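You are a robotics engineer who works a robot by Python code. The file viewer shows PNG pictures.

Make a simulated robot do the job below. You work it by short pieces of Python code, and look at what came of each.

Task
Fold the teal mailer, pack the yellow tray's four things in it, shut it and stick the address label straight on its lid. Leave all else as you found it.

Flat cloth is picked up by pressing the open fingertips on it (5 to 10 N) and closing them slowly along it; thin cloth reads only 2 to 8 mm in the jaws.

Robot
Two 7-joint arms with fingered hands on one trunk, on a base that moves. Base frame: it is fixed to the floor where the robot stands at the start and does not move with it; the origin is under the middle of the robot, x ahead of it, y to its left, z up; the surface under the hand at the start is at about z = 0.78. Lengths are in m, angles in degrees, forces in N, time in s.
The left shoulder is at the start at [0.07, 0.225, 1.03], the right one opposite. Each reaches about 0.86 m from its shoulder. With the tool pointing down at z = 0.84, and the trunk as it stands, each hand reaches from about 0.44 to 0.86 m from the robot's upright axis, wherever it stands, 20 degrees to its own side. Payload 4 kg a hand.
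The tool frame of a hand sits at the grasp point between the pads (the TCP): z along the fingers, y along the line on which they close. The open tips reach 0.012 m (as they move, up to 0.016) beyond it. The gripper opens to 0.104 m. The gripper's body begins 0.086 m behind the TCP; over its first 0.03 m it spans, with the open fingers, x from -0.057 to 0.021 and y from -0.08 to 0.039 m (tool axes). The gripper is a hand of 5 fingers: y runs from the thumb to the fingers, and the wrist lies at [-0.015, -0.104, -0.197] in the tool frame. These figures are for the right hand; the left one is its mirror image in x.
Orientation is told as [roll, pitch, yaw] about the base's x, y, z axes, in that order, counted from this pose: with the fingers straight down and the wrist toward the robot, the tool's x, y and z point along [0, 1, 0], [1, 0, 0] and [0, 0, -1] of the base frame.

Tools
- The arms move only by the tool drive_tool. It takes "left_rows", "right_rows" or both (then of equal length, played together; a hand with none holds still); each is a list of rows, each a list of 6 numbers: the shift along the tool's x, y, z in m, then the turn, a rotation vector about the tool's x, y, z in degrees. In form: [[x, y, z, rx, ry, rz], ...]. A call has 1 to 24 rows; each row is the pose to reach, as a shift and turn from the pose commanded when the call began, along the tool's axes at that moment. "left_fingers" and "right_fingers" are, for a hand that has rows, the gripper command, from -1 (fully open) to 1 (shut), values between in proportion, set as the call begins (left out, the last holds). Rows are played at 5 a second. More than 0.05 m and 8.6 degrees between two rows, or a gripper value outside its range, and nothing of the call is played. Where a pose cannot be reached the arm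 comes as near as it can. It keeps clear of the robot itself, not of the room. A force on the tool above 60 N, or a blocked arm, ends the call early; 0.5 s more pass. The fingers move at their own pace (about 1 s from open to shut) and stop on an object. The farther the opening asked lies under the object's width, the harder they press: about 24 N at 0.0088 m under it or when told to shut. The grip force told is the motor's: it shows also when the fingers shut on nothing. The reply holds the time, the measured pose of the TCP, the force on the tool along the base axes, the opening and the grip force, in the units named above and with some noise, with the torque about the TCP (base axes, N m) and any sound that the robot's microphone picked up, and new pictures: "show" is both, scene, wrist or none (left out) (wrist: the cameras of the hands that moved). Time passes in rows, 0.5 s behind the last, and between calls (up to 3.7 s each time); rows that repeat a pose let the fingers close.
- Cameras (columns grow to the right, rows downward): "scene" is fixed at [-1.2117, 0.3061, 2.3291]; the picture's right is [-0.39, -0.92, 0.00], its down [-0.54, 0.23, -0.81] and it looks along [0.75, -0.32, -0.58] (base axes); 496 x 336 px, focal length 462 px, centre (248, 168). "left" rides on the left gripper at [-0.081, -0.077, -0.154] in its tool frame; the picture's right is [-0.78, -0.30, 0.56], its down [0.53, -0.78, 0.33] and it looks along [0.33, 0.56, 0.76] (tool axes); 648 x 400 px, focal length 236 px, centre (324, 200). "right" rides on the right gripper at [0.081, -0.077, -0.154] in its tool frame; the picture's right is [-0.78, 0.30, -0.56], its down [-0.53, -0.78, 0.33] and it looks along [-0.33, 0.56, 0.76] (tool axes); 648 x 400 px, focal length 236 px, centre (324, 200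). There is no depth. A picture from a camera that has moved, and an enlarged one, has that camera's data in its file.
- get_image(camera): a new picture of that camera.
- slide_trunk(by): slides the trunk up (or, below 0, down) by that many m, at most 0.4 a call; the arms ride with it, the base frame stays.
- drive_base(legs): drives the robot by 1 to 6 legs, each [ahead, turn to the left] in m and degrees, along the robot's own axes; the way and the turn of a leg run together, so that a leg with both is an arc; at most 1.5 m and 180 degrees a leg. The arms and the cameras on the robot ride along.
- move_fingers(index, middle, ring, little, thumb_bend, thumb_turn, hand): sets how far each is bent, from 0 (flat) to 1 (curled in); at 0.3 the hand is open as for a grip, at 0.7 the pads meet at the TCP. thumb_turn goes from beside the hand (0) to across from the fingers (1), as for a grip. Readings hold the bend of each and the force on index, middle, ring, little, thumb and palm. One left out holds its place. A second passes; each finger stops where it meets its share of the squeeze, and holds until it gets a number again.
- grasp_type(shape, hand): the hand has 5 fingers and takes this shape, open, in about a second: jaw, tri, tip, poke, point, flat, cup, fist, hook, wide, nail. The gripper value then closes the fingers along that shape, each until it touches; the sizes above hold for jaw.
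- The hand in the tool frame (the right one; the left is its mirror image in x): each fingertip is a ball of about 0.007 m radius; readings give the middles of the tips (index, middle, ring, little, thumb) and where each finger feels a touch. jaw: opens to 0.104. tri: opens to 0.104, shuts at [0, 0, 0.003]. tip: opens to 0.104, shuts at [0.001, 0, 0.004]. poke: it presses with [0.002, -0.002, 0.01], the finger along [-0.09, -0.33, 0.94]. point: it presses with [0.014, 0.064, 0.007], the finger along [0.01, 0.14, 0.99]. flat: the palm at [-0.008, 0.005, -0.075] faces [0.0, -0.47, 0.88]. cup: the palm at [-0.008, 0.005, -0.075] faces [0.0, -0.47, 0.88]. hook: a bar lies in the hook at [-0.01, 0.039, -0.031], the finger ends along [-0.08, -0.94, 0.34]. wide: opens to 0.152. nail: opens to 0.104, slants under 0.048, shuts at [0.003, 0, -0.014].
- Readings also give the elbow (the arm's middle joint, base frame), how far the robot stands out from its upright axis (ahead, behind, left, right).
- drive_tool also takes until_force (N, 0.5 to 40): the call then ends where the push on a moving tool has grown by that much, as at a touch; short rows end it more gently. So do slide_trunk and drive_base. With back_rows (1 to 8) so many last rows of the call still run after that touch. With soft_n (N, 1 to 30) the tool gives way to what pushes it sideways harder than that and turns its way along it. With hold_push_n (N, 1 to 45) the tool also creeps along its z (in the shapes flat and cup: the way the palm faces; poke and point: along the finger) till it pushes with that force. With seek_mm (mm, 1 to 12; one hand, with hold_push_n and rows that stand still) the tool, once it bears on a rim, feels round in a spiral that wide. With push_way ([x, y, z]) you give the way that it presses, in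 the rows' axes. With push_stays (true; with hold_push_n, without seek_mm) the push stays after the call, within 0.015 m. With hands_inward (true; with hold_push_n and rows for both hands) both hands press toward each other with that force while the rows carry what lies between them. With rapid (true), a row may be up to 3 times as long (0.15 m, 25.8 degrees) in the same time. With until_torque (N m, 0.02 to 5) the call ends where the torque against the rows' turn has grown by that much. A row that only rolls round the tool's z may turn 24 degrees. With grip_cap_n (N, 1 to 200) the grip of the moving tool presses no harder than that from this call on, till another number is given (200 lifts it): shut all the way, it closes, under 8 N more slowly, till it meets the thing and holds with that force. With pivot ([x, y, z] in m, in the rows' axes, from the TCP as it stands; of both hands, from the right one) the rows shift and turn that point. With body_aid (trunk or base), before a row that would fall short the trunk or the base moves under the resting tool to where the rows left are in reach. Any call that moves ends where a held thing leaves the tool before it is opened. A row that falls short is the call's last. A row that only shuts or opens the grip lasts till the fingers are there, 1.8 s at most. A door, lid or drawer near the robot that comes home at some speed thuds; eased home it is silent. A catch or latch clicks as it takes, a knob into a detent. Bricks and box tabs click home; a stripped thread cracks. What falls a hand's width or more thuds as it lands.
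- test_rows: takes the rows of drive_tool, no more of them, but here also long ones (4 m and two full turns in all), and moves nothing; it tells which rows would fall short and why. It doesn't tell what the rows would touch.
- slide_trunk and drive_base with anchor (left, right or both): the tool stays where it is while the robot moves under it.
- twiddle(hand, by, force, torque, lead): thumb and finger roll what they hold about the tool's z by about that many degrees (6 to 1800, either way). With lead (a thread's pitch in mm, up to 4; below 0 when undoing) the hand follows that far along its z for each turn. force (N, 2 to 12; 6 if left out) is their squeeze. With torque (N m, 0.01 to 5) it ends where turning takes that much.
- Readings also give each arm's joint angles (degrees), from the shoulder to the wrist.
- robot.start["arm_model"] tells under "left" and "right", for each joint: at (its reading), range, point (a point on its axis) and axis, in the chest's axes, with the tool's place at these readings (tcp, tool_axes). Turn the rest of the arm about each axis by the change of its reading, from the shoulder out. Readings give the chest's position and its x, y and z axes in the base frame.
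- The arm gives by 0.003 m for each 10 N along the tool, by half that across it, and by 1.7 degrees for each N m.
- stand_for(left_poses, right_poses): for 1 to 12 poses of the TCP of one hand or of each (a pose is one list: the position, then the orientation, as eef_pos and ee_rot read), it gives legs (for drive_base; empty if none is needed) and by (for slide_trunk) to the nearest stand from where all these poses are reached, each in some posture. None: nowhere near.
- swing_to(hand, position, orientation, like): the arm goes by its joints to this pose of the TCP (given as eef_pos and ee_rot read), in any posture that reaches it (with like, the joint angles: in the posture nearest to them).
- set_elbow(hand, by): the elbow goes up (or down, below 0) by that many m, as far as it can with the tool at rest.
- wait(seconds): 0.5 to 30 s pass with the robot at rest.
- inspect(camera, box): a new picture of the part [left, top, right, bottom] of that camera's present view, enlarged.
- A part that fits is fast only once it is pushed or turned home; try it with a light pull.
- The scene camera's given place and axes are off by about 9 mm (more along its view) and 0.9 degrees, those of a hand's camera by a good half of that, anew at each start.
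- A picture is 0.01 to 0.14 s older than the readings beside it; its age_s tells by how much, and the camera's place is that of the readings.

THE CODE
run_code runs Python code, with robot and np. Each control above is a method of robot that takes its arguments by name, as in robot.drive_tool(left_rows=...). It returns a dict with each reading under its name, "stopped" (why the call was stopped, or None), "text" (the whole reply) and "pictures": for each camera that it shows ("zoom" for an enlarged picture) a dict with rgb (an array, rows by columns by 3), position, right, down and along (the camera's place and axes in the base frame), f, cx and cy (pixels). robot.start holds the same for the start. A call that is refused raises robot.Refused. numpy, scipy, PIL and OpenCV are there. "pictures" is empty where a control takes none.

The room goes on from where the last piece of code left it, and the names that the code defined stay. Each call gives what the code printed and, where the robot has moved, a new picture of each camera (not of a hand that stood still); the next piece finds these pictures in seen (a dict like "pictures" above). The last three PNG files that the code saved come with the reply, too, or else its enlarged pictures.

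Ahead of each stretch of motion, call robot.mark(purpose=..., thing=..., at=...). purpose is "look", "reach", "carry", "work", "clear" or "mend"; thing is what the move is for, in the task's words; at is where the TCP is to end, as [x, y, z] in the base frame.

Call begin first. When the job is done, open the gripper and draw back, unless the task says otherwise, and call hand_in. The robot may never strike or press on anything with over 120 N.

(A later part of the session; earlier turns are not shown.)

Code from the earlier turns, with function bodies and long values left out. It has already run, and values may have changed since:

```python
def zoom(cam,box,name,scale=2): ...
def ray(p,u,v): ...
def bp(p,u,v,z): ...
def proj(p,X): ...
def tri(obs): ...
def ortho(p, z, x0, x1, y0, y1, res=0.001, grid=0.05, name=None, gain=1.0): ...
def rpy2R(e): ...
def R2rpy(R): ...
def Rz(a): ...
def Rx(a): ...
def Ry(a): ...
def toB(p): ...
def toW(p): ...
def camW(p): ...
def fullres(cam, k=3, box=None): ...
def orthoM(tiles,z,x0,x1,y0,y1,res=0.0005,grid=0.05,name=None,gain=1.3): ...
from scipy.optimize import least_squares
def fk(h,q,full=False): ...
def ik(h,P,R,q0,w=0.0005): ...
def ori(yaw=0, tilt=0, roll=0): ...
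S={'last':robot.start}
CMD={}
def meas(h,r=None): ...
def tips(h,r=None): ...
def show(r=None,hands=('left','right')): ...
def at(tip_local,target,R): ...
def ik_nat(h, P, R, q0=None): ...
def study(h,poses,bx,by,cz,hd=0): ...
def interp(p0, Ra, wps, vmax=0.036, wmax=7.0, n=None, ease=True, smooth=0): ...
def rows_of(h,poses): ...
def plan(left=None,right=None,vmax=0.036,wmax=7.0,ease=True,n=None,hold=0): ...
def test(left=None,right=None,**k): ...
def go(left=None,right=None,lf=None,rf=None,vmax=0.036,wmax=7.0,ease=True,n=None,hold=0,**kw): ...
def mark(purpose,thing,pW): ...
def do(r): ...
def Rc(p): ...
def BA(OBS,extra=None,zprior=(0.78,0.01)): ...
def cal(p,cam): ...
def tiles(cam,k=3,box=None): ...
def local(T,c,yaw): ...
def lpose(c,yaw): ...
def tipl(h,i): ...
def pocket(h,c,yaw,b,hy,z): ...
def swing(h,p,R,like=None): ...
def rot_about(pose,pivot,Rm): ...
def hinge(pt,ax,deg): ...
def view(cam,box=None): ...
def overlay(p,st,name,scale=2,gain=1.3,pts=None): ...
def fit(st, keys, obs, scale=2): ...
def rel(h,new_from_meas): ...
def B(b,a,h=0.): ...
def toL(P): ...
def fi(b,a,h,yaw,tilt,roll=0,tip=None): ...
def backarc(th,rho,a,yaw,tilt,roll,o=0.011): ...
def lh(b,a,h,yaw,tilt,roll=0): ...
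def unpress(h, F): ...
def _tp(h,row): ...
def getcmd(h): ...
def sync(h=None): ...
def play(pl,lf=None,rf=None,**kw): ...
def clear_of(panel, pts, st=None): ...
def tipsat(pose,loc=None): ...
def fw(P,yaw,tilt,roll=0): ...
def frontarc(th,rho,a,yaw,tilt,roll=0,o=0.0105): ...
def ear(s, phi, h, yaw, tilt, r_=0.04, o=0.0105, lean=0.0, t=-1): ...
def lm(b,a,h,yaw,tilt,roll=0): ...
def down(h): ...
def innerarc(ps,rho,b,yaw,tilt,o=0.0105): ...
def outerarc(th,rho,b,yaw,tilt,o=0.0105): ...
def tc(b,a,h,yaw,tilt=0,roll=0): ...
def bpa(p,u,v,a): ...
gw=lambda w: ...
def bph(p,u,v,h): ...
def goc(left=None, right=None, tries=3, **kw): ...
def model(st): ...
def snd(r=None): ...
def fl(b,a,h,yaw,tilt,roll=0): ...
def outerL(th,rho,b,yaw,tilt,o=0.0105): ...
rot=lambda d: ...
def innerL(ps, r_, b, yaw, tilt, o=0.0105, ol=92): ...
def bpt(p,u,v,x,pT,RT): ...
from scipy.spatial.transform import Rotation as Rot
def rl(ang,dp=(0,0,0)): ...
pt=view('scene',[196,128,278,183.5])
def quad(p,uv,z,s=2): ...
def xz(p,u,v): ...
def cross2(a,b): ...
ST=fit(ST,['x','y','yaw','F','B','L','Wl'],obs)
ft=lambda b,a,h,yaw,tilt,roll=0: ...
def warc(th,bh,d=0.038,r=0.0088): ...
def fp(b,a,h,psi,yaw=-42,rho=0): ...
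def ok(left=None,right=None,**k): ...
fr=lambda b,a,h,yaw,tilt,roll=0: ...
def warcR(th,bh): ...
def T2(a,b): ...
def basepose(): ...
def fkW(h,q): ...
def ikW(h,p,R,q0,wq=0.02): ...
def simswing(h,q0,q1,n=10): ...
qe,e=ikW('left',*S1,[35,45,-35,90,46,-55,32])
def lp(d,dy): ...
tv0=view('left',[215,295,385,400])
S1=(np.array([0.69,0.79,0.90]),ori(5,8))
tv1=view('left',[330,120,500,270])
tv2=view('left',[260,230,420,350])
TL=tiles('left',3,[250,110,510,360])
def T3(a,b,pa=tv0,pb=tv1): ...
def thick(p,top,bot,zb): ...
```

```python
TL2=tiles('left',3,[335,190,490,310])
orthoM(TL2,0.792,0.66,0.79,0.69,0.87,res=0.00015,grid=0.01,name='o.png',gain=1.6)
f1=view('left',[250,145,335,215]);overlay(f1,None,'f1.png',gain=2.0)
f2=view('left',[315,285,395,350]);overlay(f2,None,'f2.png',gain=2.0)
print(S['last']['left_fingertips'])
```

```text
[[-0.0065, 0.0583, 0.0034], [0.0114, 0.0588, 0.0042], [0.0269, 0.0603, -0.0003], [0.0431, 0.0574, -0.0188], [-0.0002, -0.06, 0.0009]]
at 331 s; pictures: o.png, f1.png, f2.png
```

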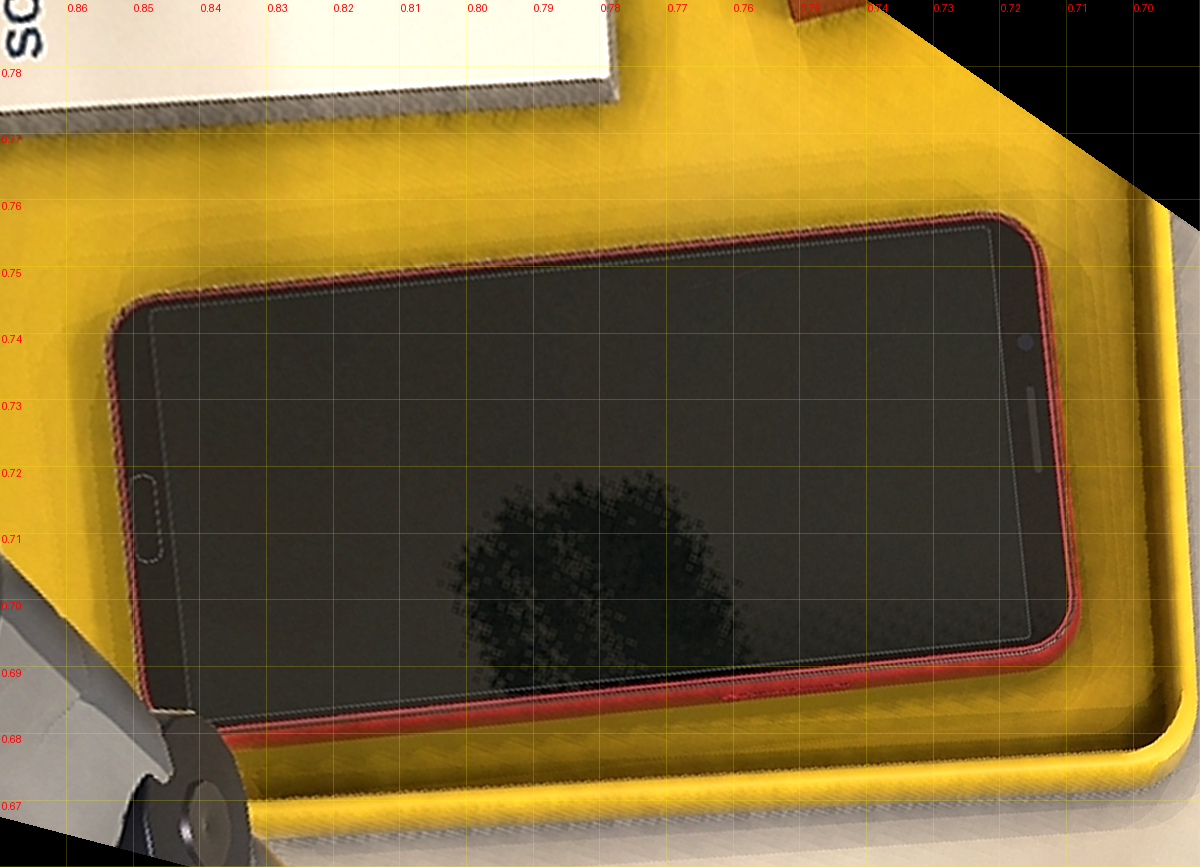

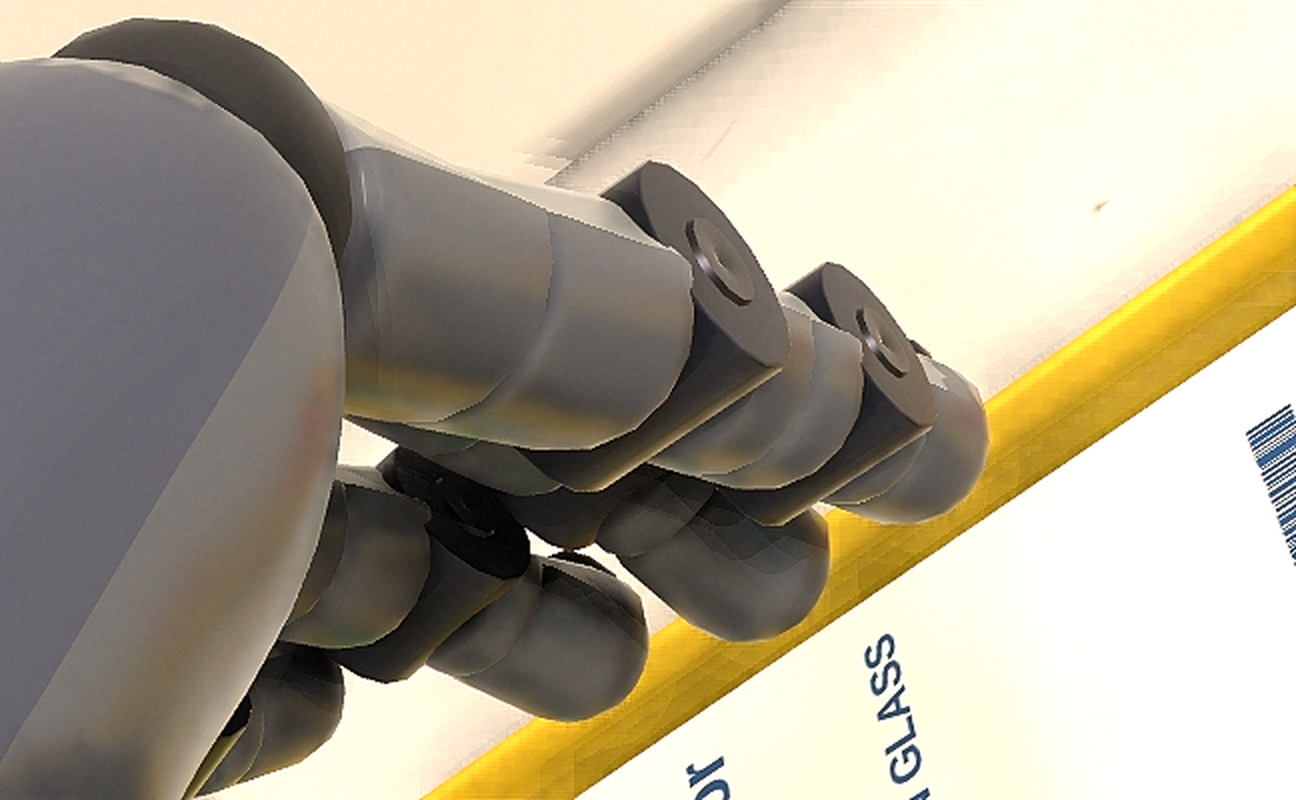

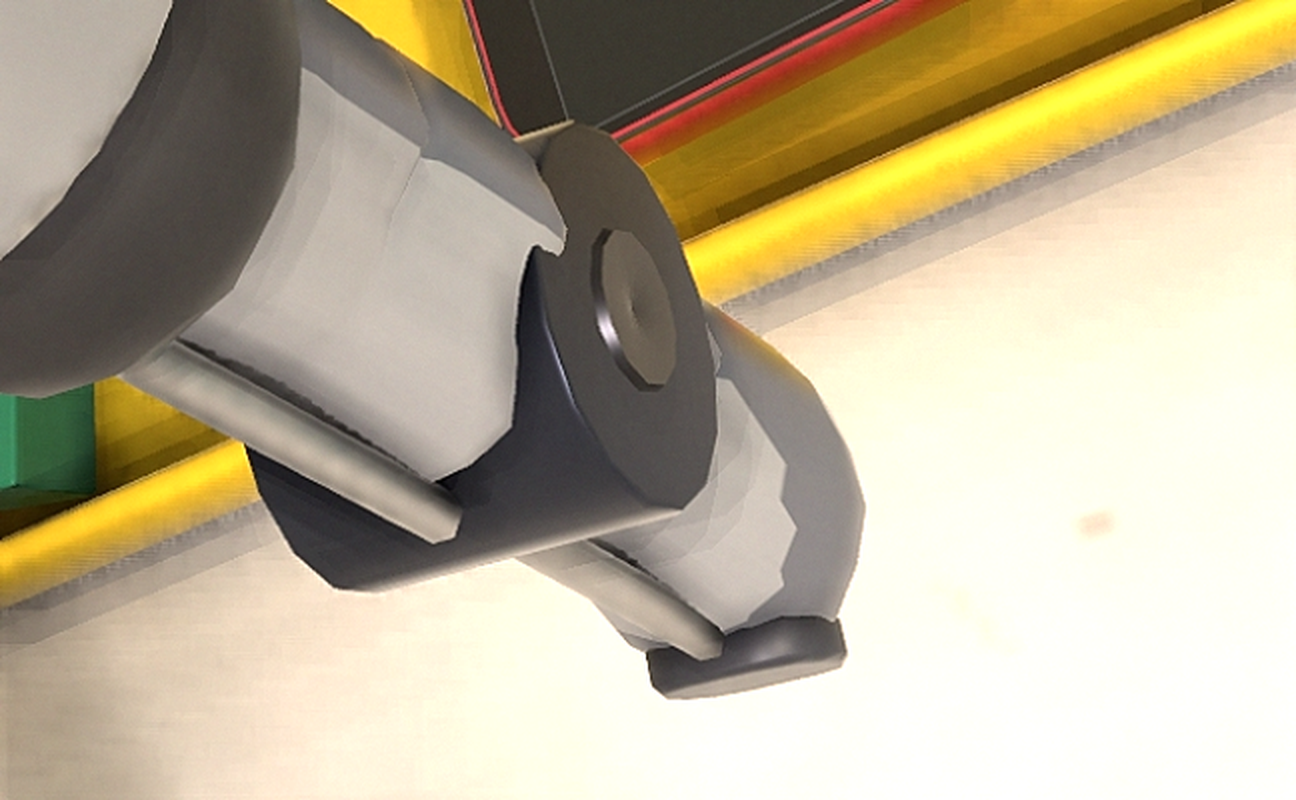

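```python
RP=ori(5.6,1)
pre=(np.array([0.7245,0.7795,0.812]),RP)
mark('reach','phone',[0.726,0.7795,0.795])
if ok(left=[pre],n=5):
    r=goc(left=[pre],lf=gw(0.073),n=5,grip_cap_n=16);show(r,['left']);print(r['left_fingertips']);print(tips('left'))
    pl=view('left',[250,150,470,340]);overlay(pl,None,'l.png',gain=1.6,pts=list(tips('left')-[0,0,0.016]))
```

```text
every row is in reach
t 332.5 stopped: None | base [0.1025 0.3967] -0.2 chest z 1.2001
left p [0.7244 0.7797 0.8125] rpy [ 0.  -1.1  5.4] F [-0.2 -0.3  0.8] M [-0.01  0.    0.02] w 0.0718 gf 0.1 ff [0.0, 0.0, 0.0, 0.0, 0.0, 0.1]
    q [33.4, 47.9, -36.1, 81.9, 38.9, -55.2, 27.6] elbow [0.313  0.8577 1.0171]
  >> left joints allow a turn about the tool's z of: [80.0, -120.0]
[[-0.0054, 0.0407, 0.0033], [0.0116, 0.0426, 0.0043], [0.0267, 0.0438, -0.0001], [0.0424, 0.0458, -0.0142], [0.0002, -0.0429, 0.0034]]
[[0.7655 0.7781 0.81  ]
 [0.7658 0.7952 0.809 ]
 [0.7655 0.8104 0.8134]
 [0.7657 0.8262 0.8276]
 [0.6817 0.7758 0.8083]]
at 332 s; pictures: scene, left, l.png
```

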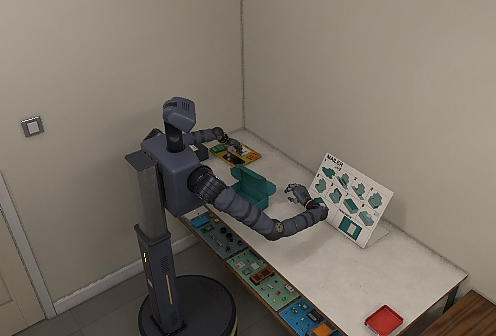

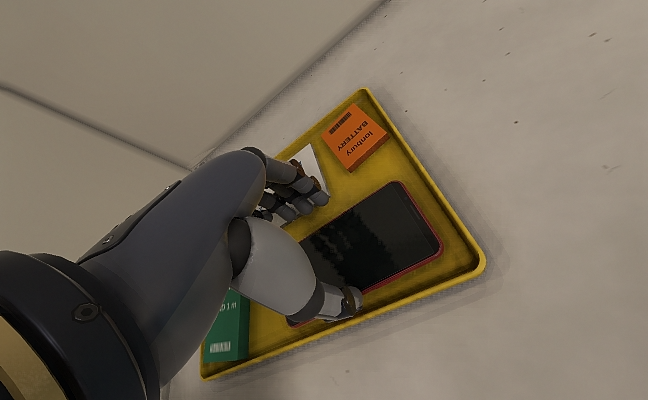

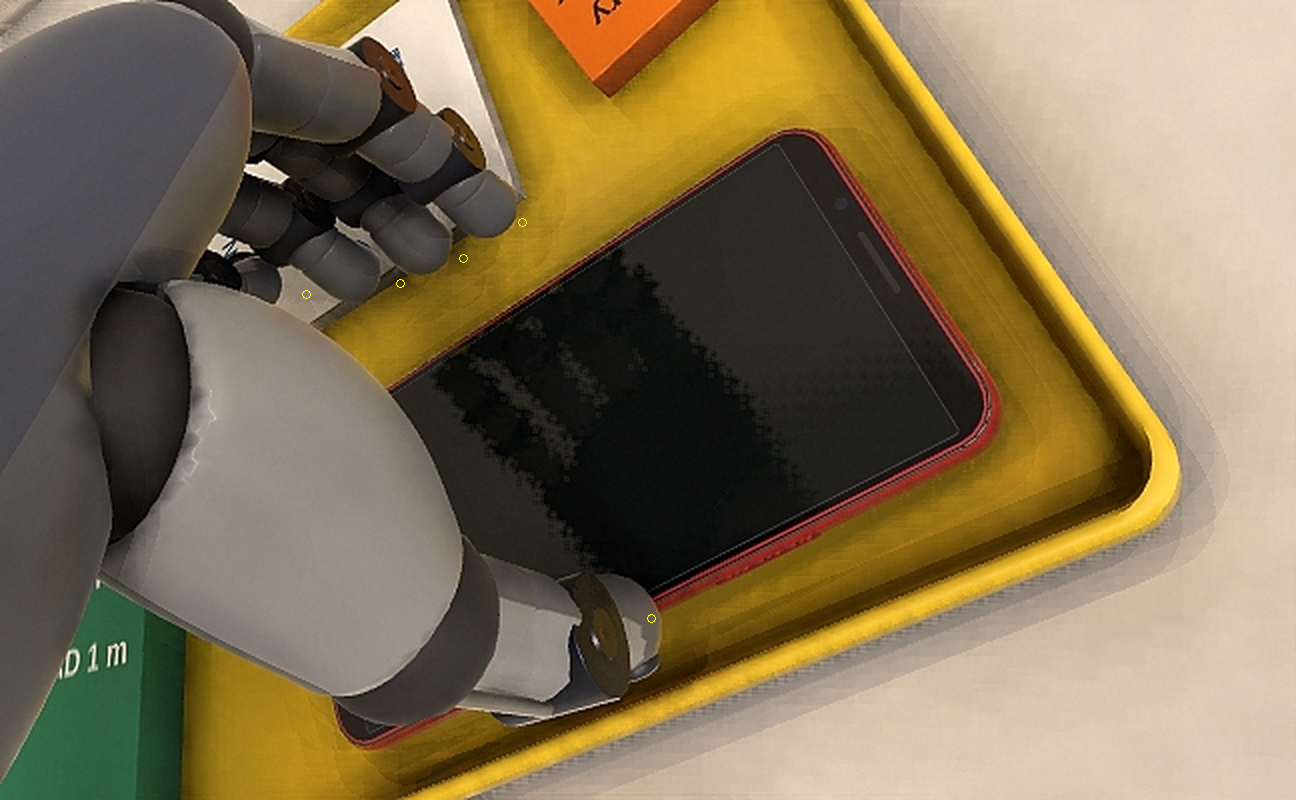

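```python
for n,u,v,z in [('front top',690,578,0.7908),('front widest',700,587,0.787),('rim inner',700,679,0.7925),('rim inner2',900,588,0.7925),('back',600,255,0.7905)]: print(n,bp(pl,u/2,v/2,z))
print(T3((744,461),(841,204),tv1,pl),T3((855,651),(960,430),tv1,pl),T3((503,357),(595,80),tv1,pl),T3((516,369),(610,96),tv1,pl))
tv3=view('left',[185,275,305,395]);overlay(tv3,None,'t3.png',gain=1.8)
```

```text
front top [0.6861 0.7673 0.7908]
front widest [0.6848 0.7675 0.787 ]
rim inner [0.6705 0.7703 0.7925]
rim inner2 [0.674  0.7342 0.7925]
back [0.7513 0.7648 0.7905]
(array([0.7269, 0.7152, 0.8121]), 0.0006) (array([0.6901, 0.7152, 0.8027]), 0.0002) (array([0.7894, 0.7516, 0.7943]), 0.0006) (array([0.7854, 0.7503, 0.7924]), 0.001)
at 332 s; pictures: t3.png
```

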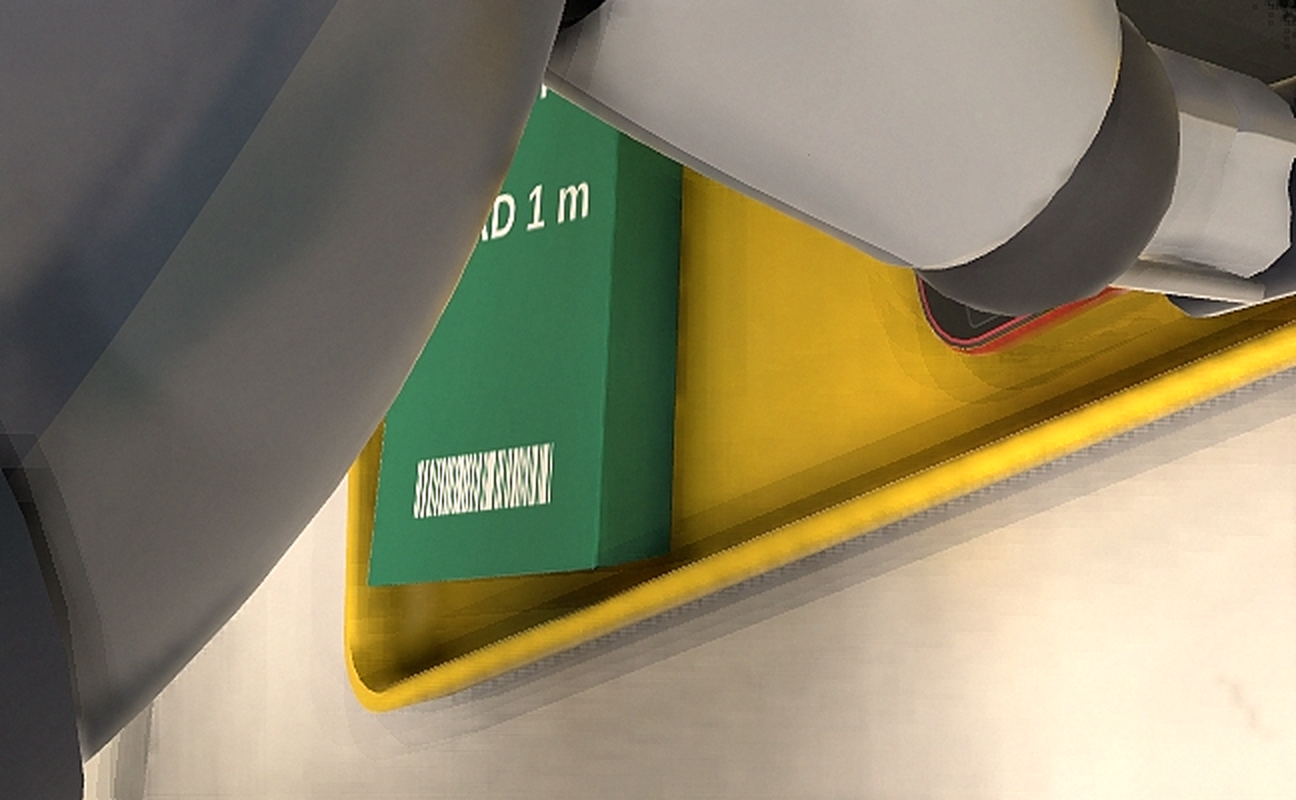

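```python
pl=view('left',[300,260,390,335]);overlay(pl,None,'l0.png',gain=1.8,pts=list(tips('left')))
r=goc(left=[(np.array([0.7212,0.7795,0.806]),RP),(np.array([0.7210,0.7795,0.7985]),RP)],n=4,until_force=2.5);sync('left');show(r,['left']);print(tips('left'))
pl=view('left',[250,150,470,340]);overlay(pl,None,'l.png',gain=1.6)
```

```text
t 333.9 stopped: stopped in row 4 (left hand): the force on the tool changed by as much as was asked; the commanded pose now lies on the row's line, as far along as the tool got | base [0.1025 0.3967] -0.2 chest z 1.2016
left p [0.7226 0.7789 0.8025] rpy [ 0.1 -1.1  5.4] F [ 1.1 -0.2 -0.4] M [-0.01 -0.01 -0.02] w 0.0728 gf 0.1 ff [0.0, 0.1, 0.0, 0.0, 1.6, 0.0]
    q [32.3, 47.9, -36.1, 81.7, 38.4, -54.1, 27.8] elbow [0.3127 0.8572 1.0162]
  >> left_touch: [-, -, -, -, [-0.0024, -0.0496, 0.0057]]
  >> left joints allow a turn about the tool's z of: [90.0, -120.0]
  >> stopped in row 4 (left hand): the force on the tool changed by as much as was asked; the commanded pose now lies on the row's line, as far along as the tool got
[[0.7663 0.7763 0.7991]
 [0.7646 0.7942 0.7994]
 [0.7637 0.8096 0.8035]
 [0.764  0.8253 0.8177]
 [0.6785 0.7747 0.7985]]
at 334 s; pictures: scene, left, l0.png, l.png
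```

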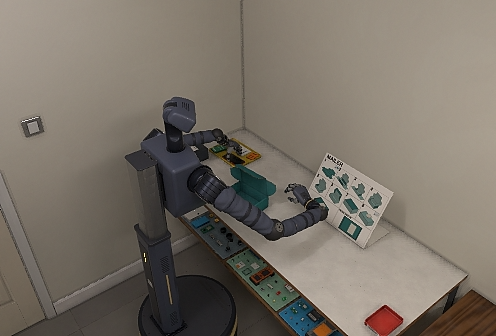

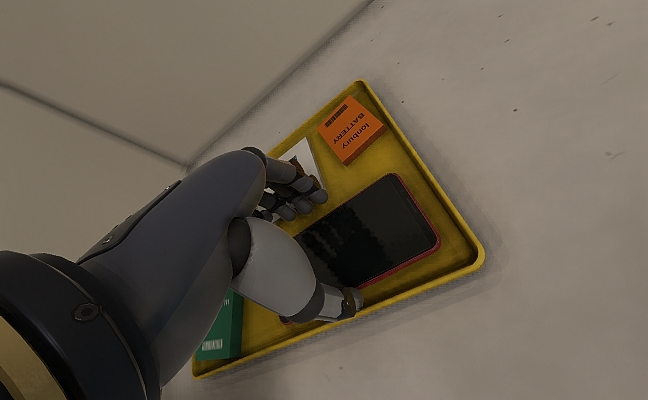

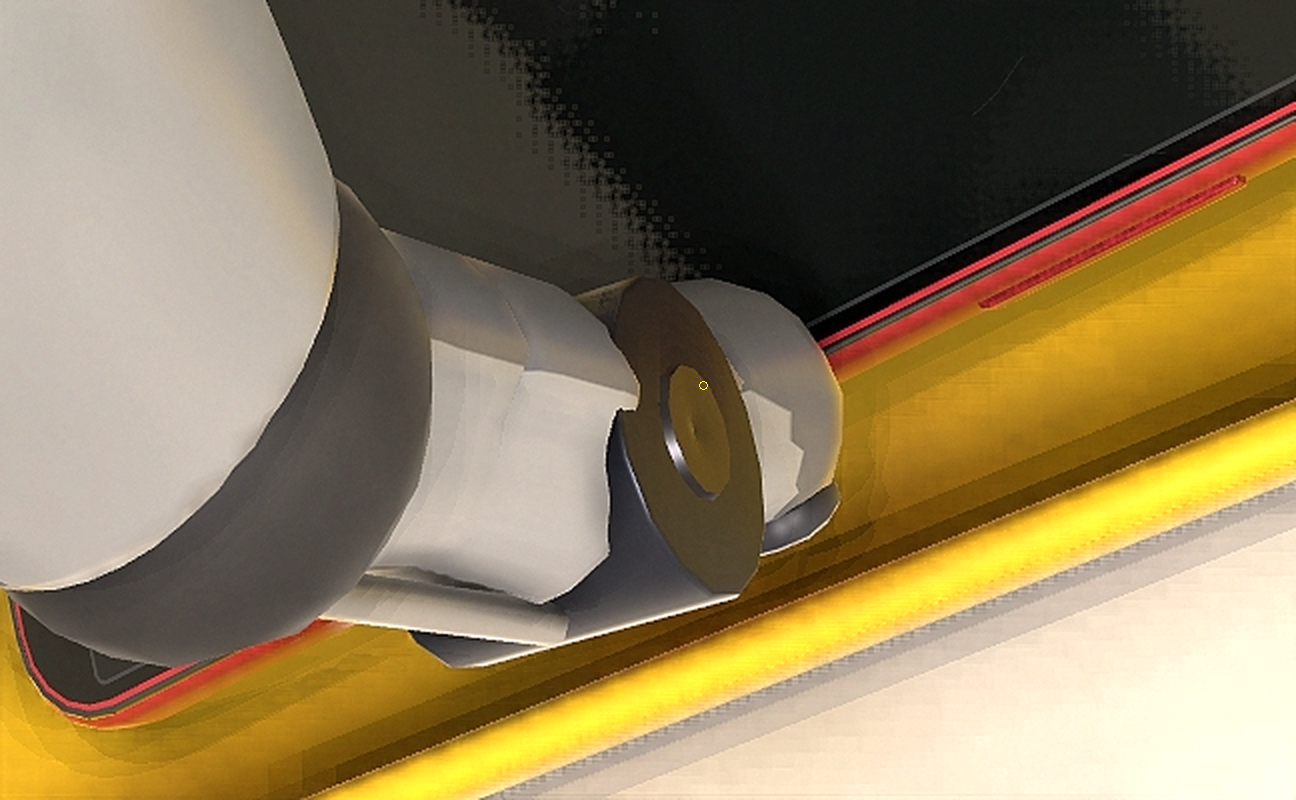

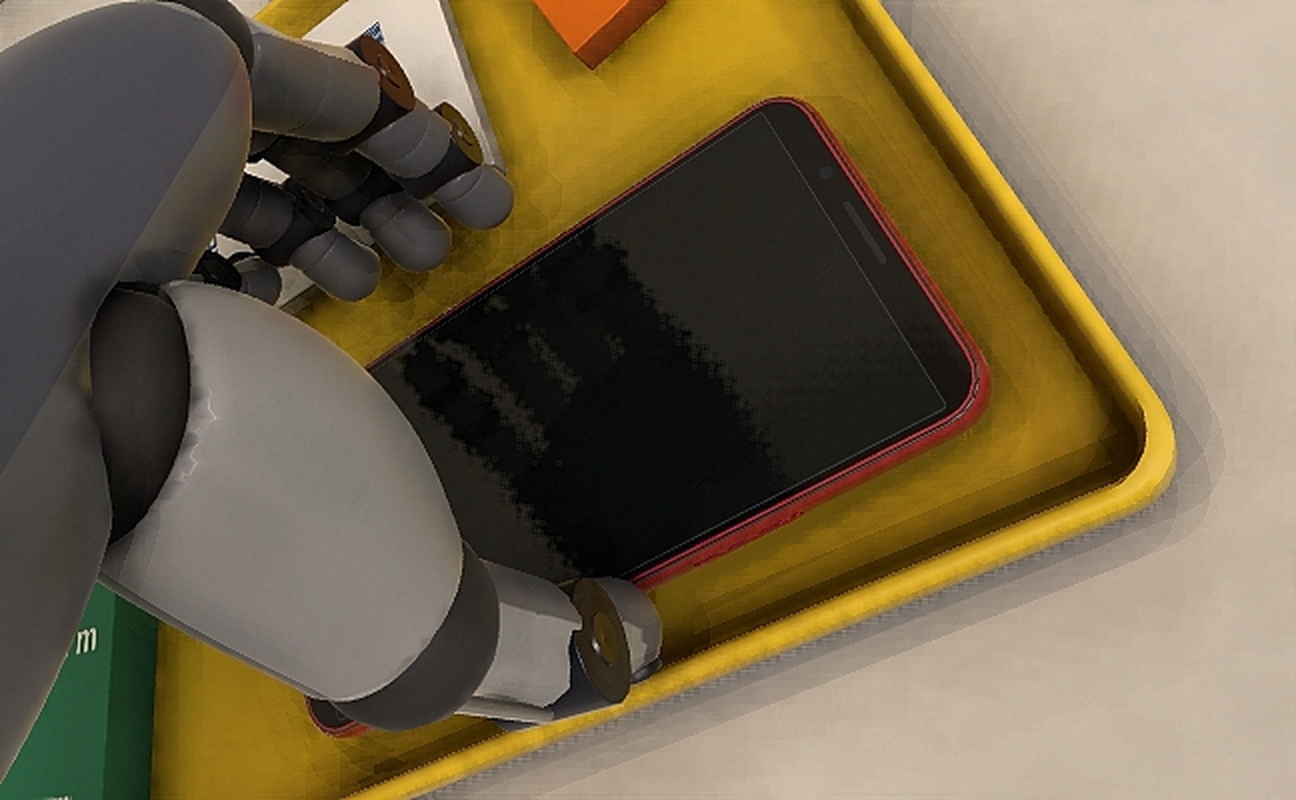

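```python
r=goc(left=[(np.array([0.7248,0.7795,0.8003]),RP),(np.array([0.7290,0.7798,0.7995]),RP),(np.array([0.7290,0.7798,0.7975]),RP)],n=4,ease=False);show(r,['left']);print(tips('left'))
r=go(left=[CMD['left']],n=1,hold=3,hold_push_n=4,push_way=down('left'));show(r,['left']);print(tips('left'))
pl=view('left',[250,150,470,340]);overlay(pl,None,'l.png',gain=1.6)
```

```text
t 335.3 stopped: None | base [0.1025 0.3967] -0.2 chest z 1.2016
left p [0.7286 0.7781 0.7982] rpy [ 0.1 -1.1  5.4] F [-1.   0.2 -0.3] M [ 0.02 -0.01 -0.02] w 0.0755 gf 0.0 ff [0.0, 0.1, 0.1, 0.0, 0.6, 0.0]
    q [33.4, 46.4, -36.5, 79.1, 38.3, -53.4, 26.7] elbow [0.3171 0.8501 1.0107]
  >> left_touch: [-, -, -, -, [0.0003, -0.0374, 0.0038]]
  >> left joints allow a turn about the tool's z of: [80.0, -120.0]
[[0.7724 0.7756 0.7948]
 [0.7707 0.7935 0.7951]
 [0.7697 0.8089 0.7992]
 [0.77   0.8246 0.8134]
 [0.6834 0.7733 0.7944]]
t 336.3 stopped: None | base [0.1025 0.3967] -0.2 chest z 1.2005
left p [0.729  0.7798 0.7966] rpy [ 0.  -1.1  5.4] F [-0.7  0.1  4.6] M [0.01 0.18 0.02] w 0.0735 gf 0.0 ff [0.0, 0.5, 0.1, 0.0, 4.5, 0.0]
    q [33.5, 46.1, -36.6, 78.5, 38.3, -53.1, 26.4] elbow [0.3176 0.8483 1.0124]
  >> left_mean force: [0.09, 0.13, 2.56]
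  >> left_touch: [-, [0.007, 0.0502, 0.0071], -, -, [-0.0038, -0.0489, 0.0094]]
  >> right_mean force: [-0.15, -0.04, -0.19]
  >> left joints allow a turn about the tool's z of: [80.0, -120.0]
[[0.7727 0.7772 0.7932]
 [0.771  0.7951 0.7935]
 [0.7701 0.8105 0.7975]
 [0.7703 0.8263 0.8117]
 [0.6837 0.7749 0.7928]]
at 336 s; pictures: scene, left, l.png
```

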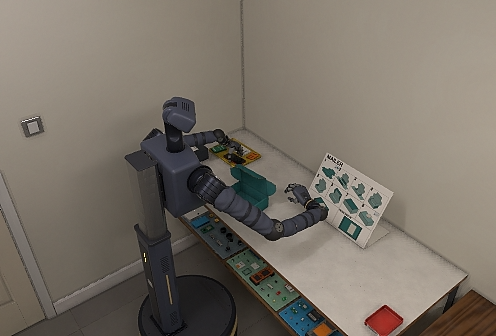

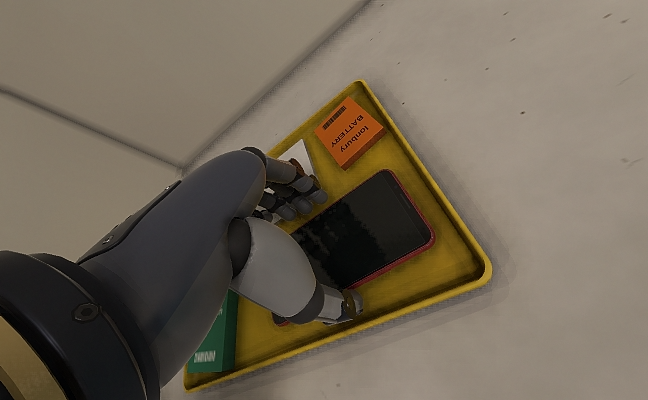

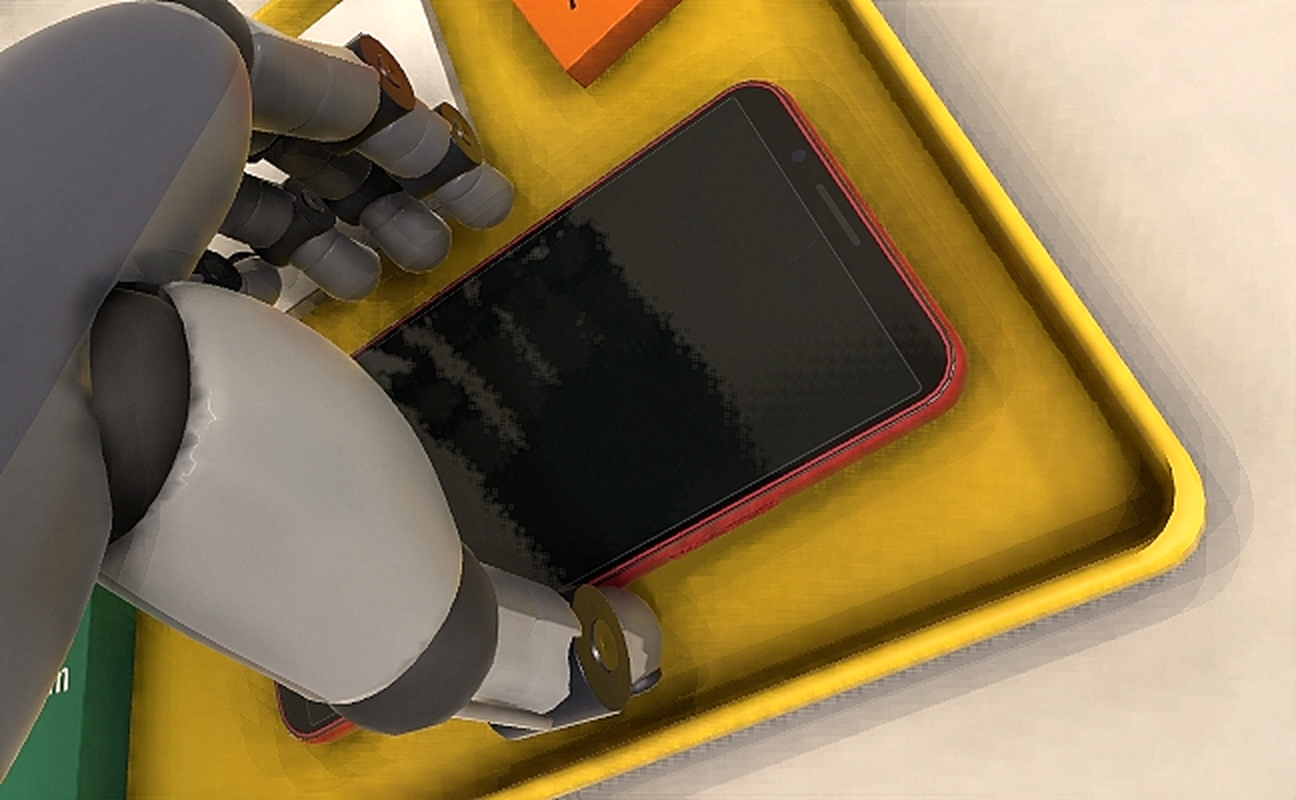

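```python
sync('left');pm,_=meas('left')
g=(np.array([0.7275,0.7798,0.7962]),RP)
r=go(left=[g],n=1,hold=3,lf=1.0);show(r,['left']);print(tips('left'))
mark('carry','phone',B(0,0,0.012))
r=go(left=[(np.array([0.7275,0.7798,0.825]),RP)],n=4);show(r,['left'])
pl=view('left',[250,130,500,380]);overlay(pl,None,'l.png',gain=1.6)
```

```text
t 337.6 stopped: None | base [0.1025 0.3967] -0.2 chest z 1.2005
left p [0.7277 0.7794 0.7968] rpy [ 0.1 -1.2  5.4] F [-0.5  1.   0.3] M [0.02 0.04 0.01] w 0.0622 gf 16.2 ff [7.4, 3.6, 1.9, 0.1, 13.7, 0.0]
    q [33.0, 46.5, -36.4, 79.4, 38.1, -53.2, 26.9] elbow [0.3159 0.8511 1.0106]
  >> left_mean force: [0.0, -0.01, 0.74]
  >> left_touch: [[-0.0061, 0.0315, 0.004], [0.0112, 0.0304, 0.0054], [0.0271, 0.03, 0.0049], -, [-0.0007, -0.0375, 0.0036]]
  >> right_mean force: [0.23, -0.13, 0.13]
  >> left joints allow a turn about the tool's z of: [80.0, -120.0]
[[0.7637 0.7766 0.7936]
 [0.7614 0.7939 0.7935]
 [0.7568 0.8093 0.7979]
 [0.7565 0.8256 0.8101]
 [0.6853 0.7749 0.7925]]
t 338.9 stopped: None | base [0.1025 0.3967] -0.2 chest z 1.2019
left p [0.7269 0.779  0.8243] rpy [ 0.1 -1.2  5.4] F [-0.6 -0.3 -0.4] M [-0.02 -0.    0.03] w 0.0535 gf 16.6 ff [10.0, 7.1, 0.0, 0.0, 14.7, 0.1]
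    q [34.3, 48.2, -35.5, 82.7, 39.4, -56.9, 27.3] elbow [0.3168 0.8612 1.0222]
  >> left_touch: [[-0.0088, 0.0354, 0.0119], [0.0118, 0.0335, 0.0124], -, -, [0.0004, -0.0319, 0.0039]]
  >> left joints allow a turn about the tool's z of: [90.0, -120.0]
at 339 s; pictures: scene, left, l.png
```

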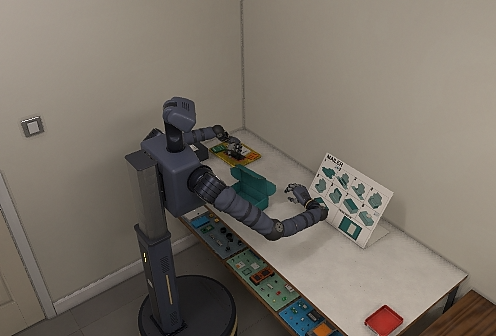

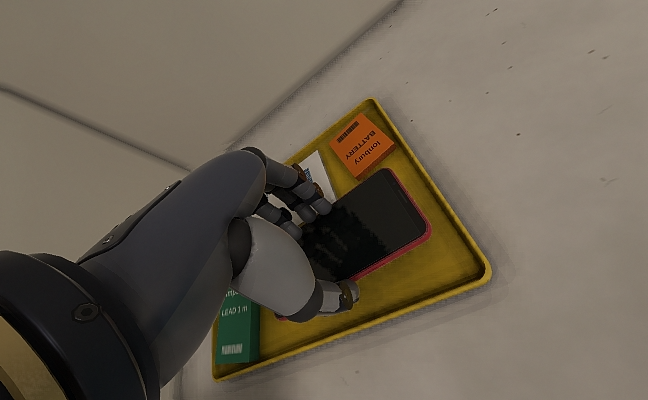

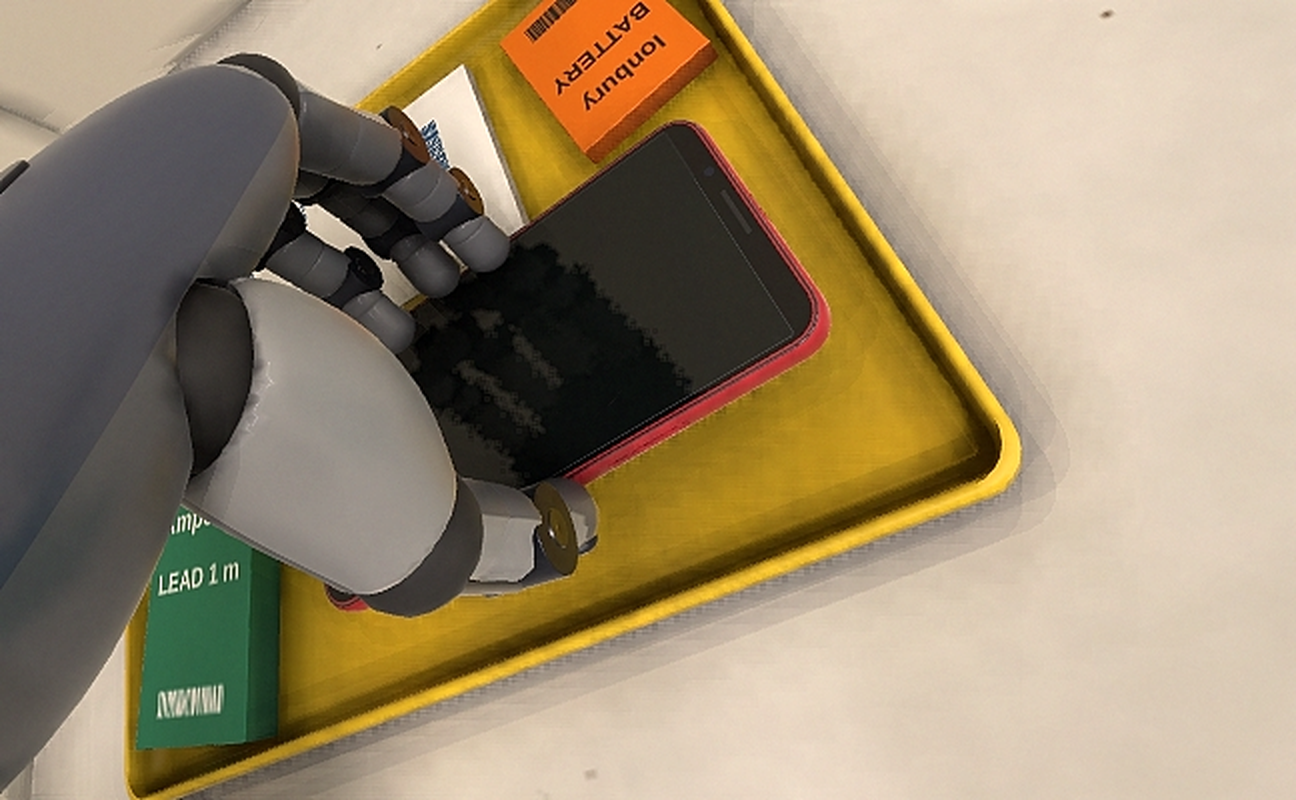

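```python
a=view('left',[280,155,450,330]);overlay(a,None,'l.png',gain=1.9)
pr=view('right');uv=proj(pr,np.array([0.735,0.78,0.815]));print(uv)
b=view('right',[uv[0]-54,uv[1]-34,uv[0]+54,uv[1]+33]);overlay(b,None,'r.png',gain=1.4)
c=view('scene',[205,135,275,182]);overlay(c,None,'s.png',gain=1.5)
print(S['last']['left_fingertips'])
```

```text
[266.5349 202.5502]
[[-0.005, 0.0321, 0.0029], [0.0112, 0.0348, 0.0053], [0.0269, 0.0239, 0.0004], [0.0429, 0.0269, -0.0124], [-0.0002, -0.0377, 0.003]]
at 339 s; pictures: l.png, r.png, s.png
```

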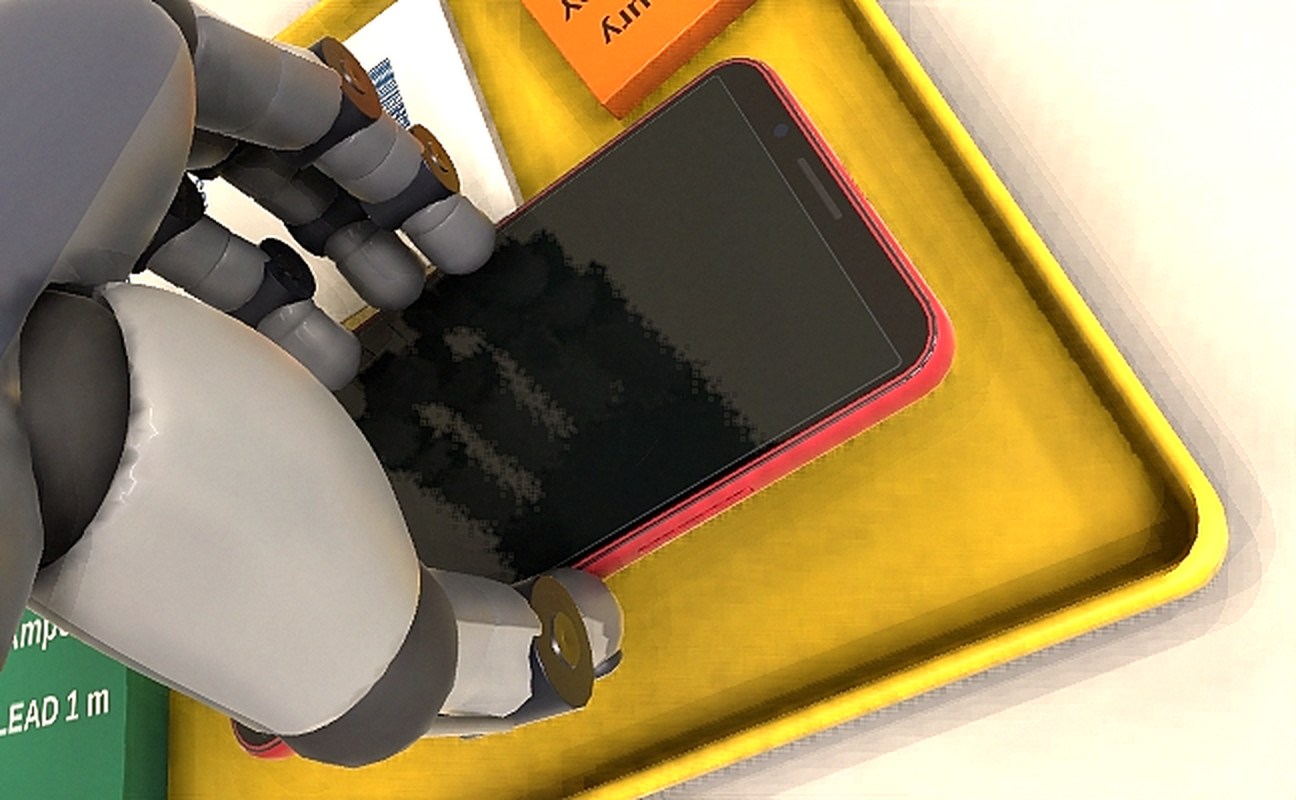

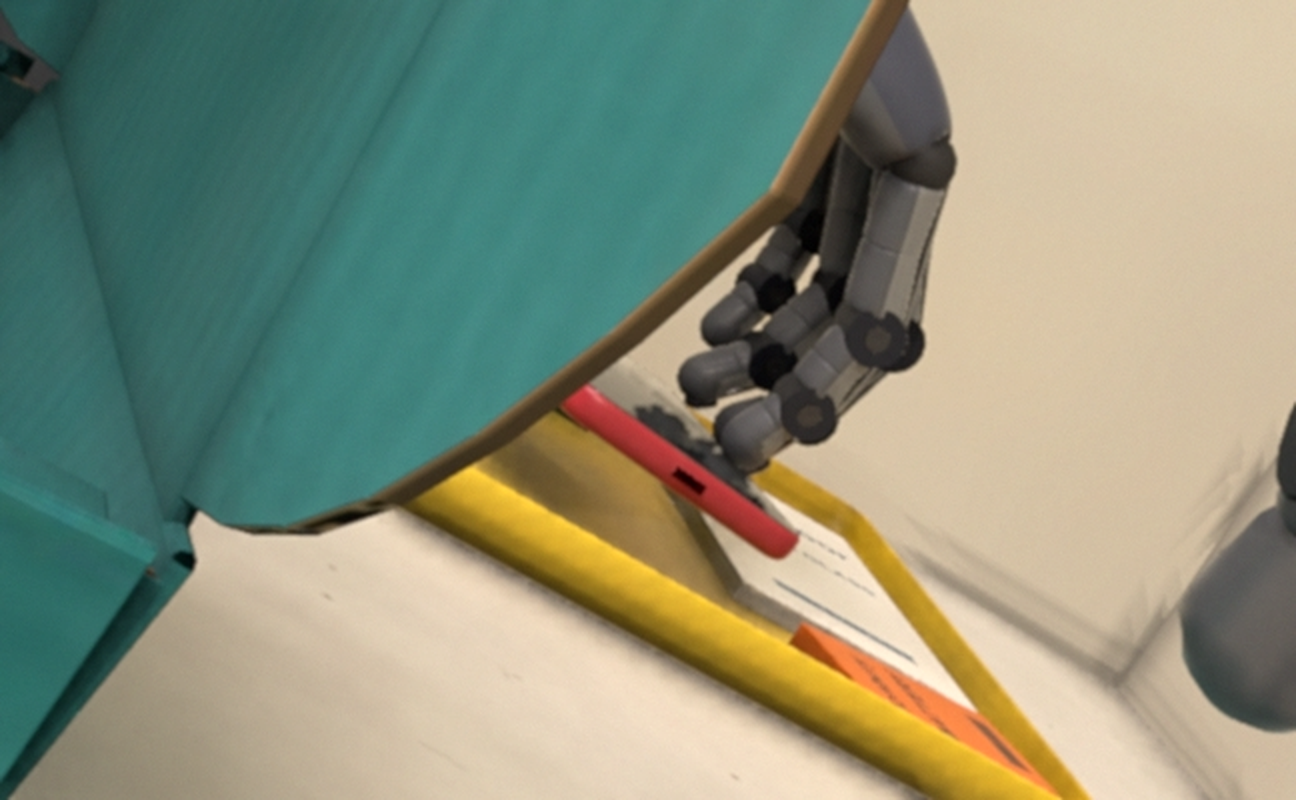

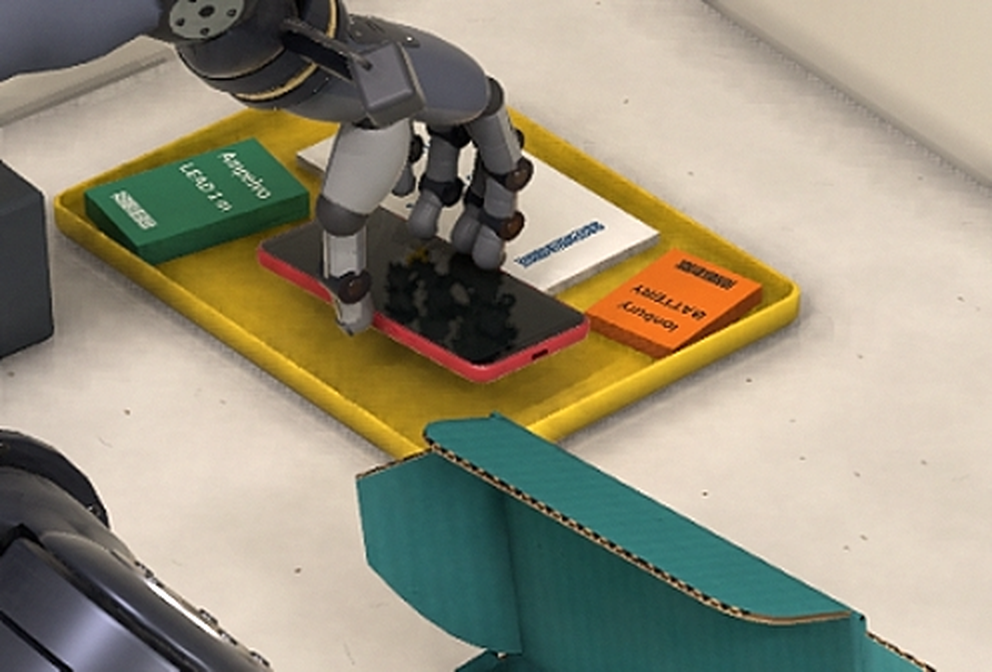

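```python
pm,Rm_=meas('left')
def onx(p,u,v,x):
    o,d=ray(p,u/2,v/2);n=Rm_[:,0];t=((pm+n*x)-o)@n/(d@n);return (Rm_.T@(o+t*d-pm)).round(4)
print('thumb IP hub',onx(a,563,632,-0.008),'IP outer',onx(a,575,708,-0.007))
print('MP ball outer',onx(a,380,765,0.0),'MP inner',onx(a,425,568,0.0))
print('metacarpal outer',onx(a,150,668,0),onx(a,40,600,0),'inner',onx(a,300,325,0))
print('index PIP hub',onx(a,347,72,-0.014),'DIP hub',onx(a,433,155,-0.012))
print('scene check',Rm_.T@(tri([(a,563/2,632/2),(c,352/2,289/2)])[0]-pm),Rm_.T@(tri([(a,347/2,72/2),(c,519/2,177/2)])[0]-pm))
# phone in the tool frame
scr=np.array([[0.0309,-0.0632],[-0.0309,-0.0632]])
def fph(x):
    R=Rot.from_rotvec(x[3:]).as_matrix();P=lambda s,l:pm+Rm_@(x[:3]+R@np.array([l,s,0]))
    res=[]
    res+=list(proj(a,P(0.0309,-0.0632))*2-[718,76]);res+=list(proj(a,P(-0.0309,-0.0632))*2-[902,364])
    for s,uv in [(-0.0309,(580,556)),(0.0309,(560,189))]:
        A_,B_=proj(a,P(s,-0.06))*2,proj(a,P(s,0.0))*2;n=np.array([-(B_-A_)[1],(B_-A_)[0]]);res.append((uv-A_)@n/np.linalg.norm(n))
    res+=list((proj(c,P(-0.0315,0.069))*2-[260,247])*1.0);res+=list((proj(c,P(0.0315,-0.069))*2-[587,316])*1.0)
    return np.array(res)
s_=least_squares(fph,[0,0,0.006,0,0,0]);print(s_.x[:3].round(4),np.degrees(s_.x[3:]).round(1),s_.fun.round(1))
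```

```text
thumb IP hub [-0.008  -0.0443 -0.0182] IP outer [-0.007  -0.0535 -0.0202]
MP ball outer [-0.     -0.0557 -0.0524] MP inner [ 0.     -0.0331 -0.0334]
metacarpal outer [-0.     -0.0458 -0.0813] [ 0.     -0.0402 -0.0921] inner [ 0.      0.0004 -0.0465]
index PIP hub [-0.014  0.044 -0.036] DIP hub [-0.012   0.0395 -0.0115]
scene check [-0.0063 -0.0445 -0.0164] [-0.0149  0.0416 -0.0369]
[ 0.003  -0.0001  0.006 ] [ 6.8 -2.3 -1.5] [-0.6 -2.4  0.   1.4 -1.3  1.3 -4.1  0.2  2.7  1.6]
at 339 s; pictures: none, as the robot has not moved
```

```python
sync('left')
def tb(b,a,h,tilt=5,yaw=0,roll=0): return tc(b,a,h,yaw,tilt,roll)
car=[(np.array([0.70,0.765,0.845]),ori(6,3)),(np.array([0.54,0.69,0.865]),ori(7,6)),(np.array([0.46,0.625,0.874]),ori(8,8)),tb(-0.062,0.11,0.093,9),tb(-0.058,0.03,0.093,10,1.5),tb(-0.045,-0.002,0.092,10,1.5)]
ins=[tb(-0.014,-0.003,0.087,10,1.5),tb(-0.002,-0.003,0.07,8,1.5),tb(0.004,-0.003,0.045,6,1.5),tb(0.004,-0.003,0.018,5,1.5)]
if ok(left=car+ins,n=24):
    r=go(left=car,n=18);show(r,['left'])
    pl=view('left');pr=view('right',[0,0,400,267]);overlay(pl,ST,'l.png',gain=1.5);overlay(pr,ST,'r.png',gain=1.3)
```

```text
left hand would fall short: row 11, 12, 13, 14, 15, 16, 17 (row 11: joint 4 at its end (1 is at the shoulder); short by 0.011 m and 0.0 degrees; another posture of the arm reaches the last pose; with body_aid the robot looks for a place from which the rows are in reach)
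at 339 s; pictures: scene
```

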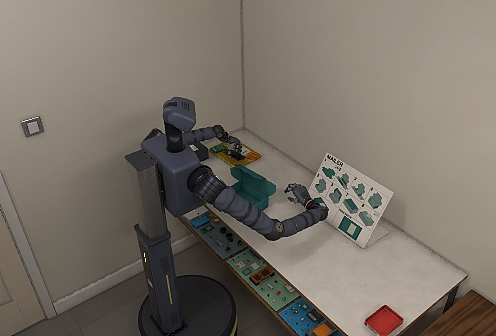

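```python
def carry_path(p0,yaw0=6,a_end=-0.002,dh=0.0):
    return [(np.array([p0[0]-0.03,p0[1]-0.015,0.845]),ori(yaw0+2,1)),tb(0.03,0.262,0.083+dh,1,10),tb(-0.025,0.195,0.090+dh,1,14),tb(-0.045,0.14,0.091+dh,2,13),tb(-0.048,0.055,0.091+dh,6,7),tb(-0.040,a_end,0.090+dh,10,1.5)]
car=carry_path(CMD['left'][0])
if ok(left=car+ins,n=24):
    r=go(left=car,n=17);show(r,['left'])
    pl=view('left');pr=view('right',[0,0,400,267]);overlay(pl,ST,'l.png',gain=1.5);overlay(pr,ST,'r.png',gain=1.3)
```

```text
every row is in reach
t 342.8 stopped: None | base [0.1025 0.3967] -0.2 chest z 1.2024
left p [0.4894 0.4074 0.874 ] rpy [ 0.3 -9.9  9.6] F [-0.4 -0.3 -1.9] M [-0.01 -0.01 -0.02] w 0.0533 gf 16.1 ff [8.8, 5.9, 0.0, 0.0, 14.6, 0.1]
    q [14.5, 7.7, -61.0, 126.8, -29.4, -108.5, 57.7] elbow [0.2647 0.646  0.8838]
  >> left_touch: [[-0.0089, 0.0353, 0.0121], [0.0115, 0.0351, 0.0128], -, -, [-0.0002, -0.0335, 0.004]]
  >> left joints allow a turn about the tool's z of: [300.0, -20.0]
at 343 s; pictures: scene, left, l.png, r.png
```

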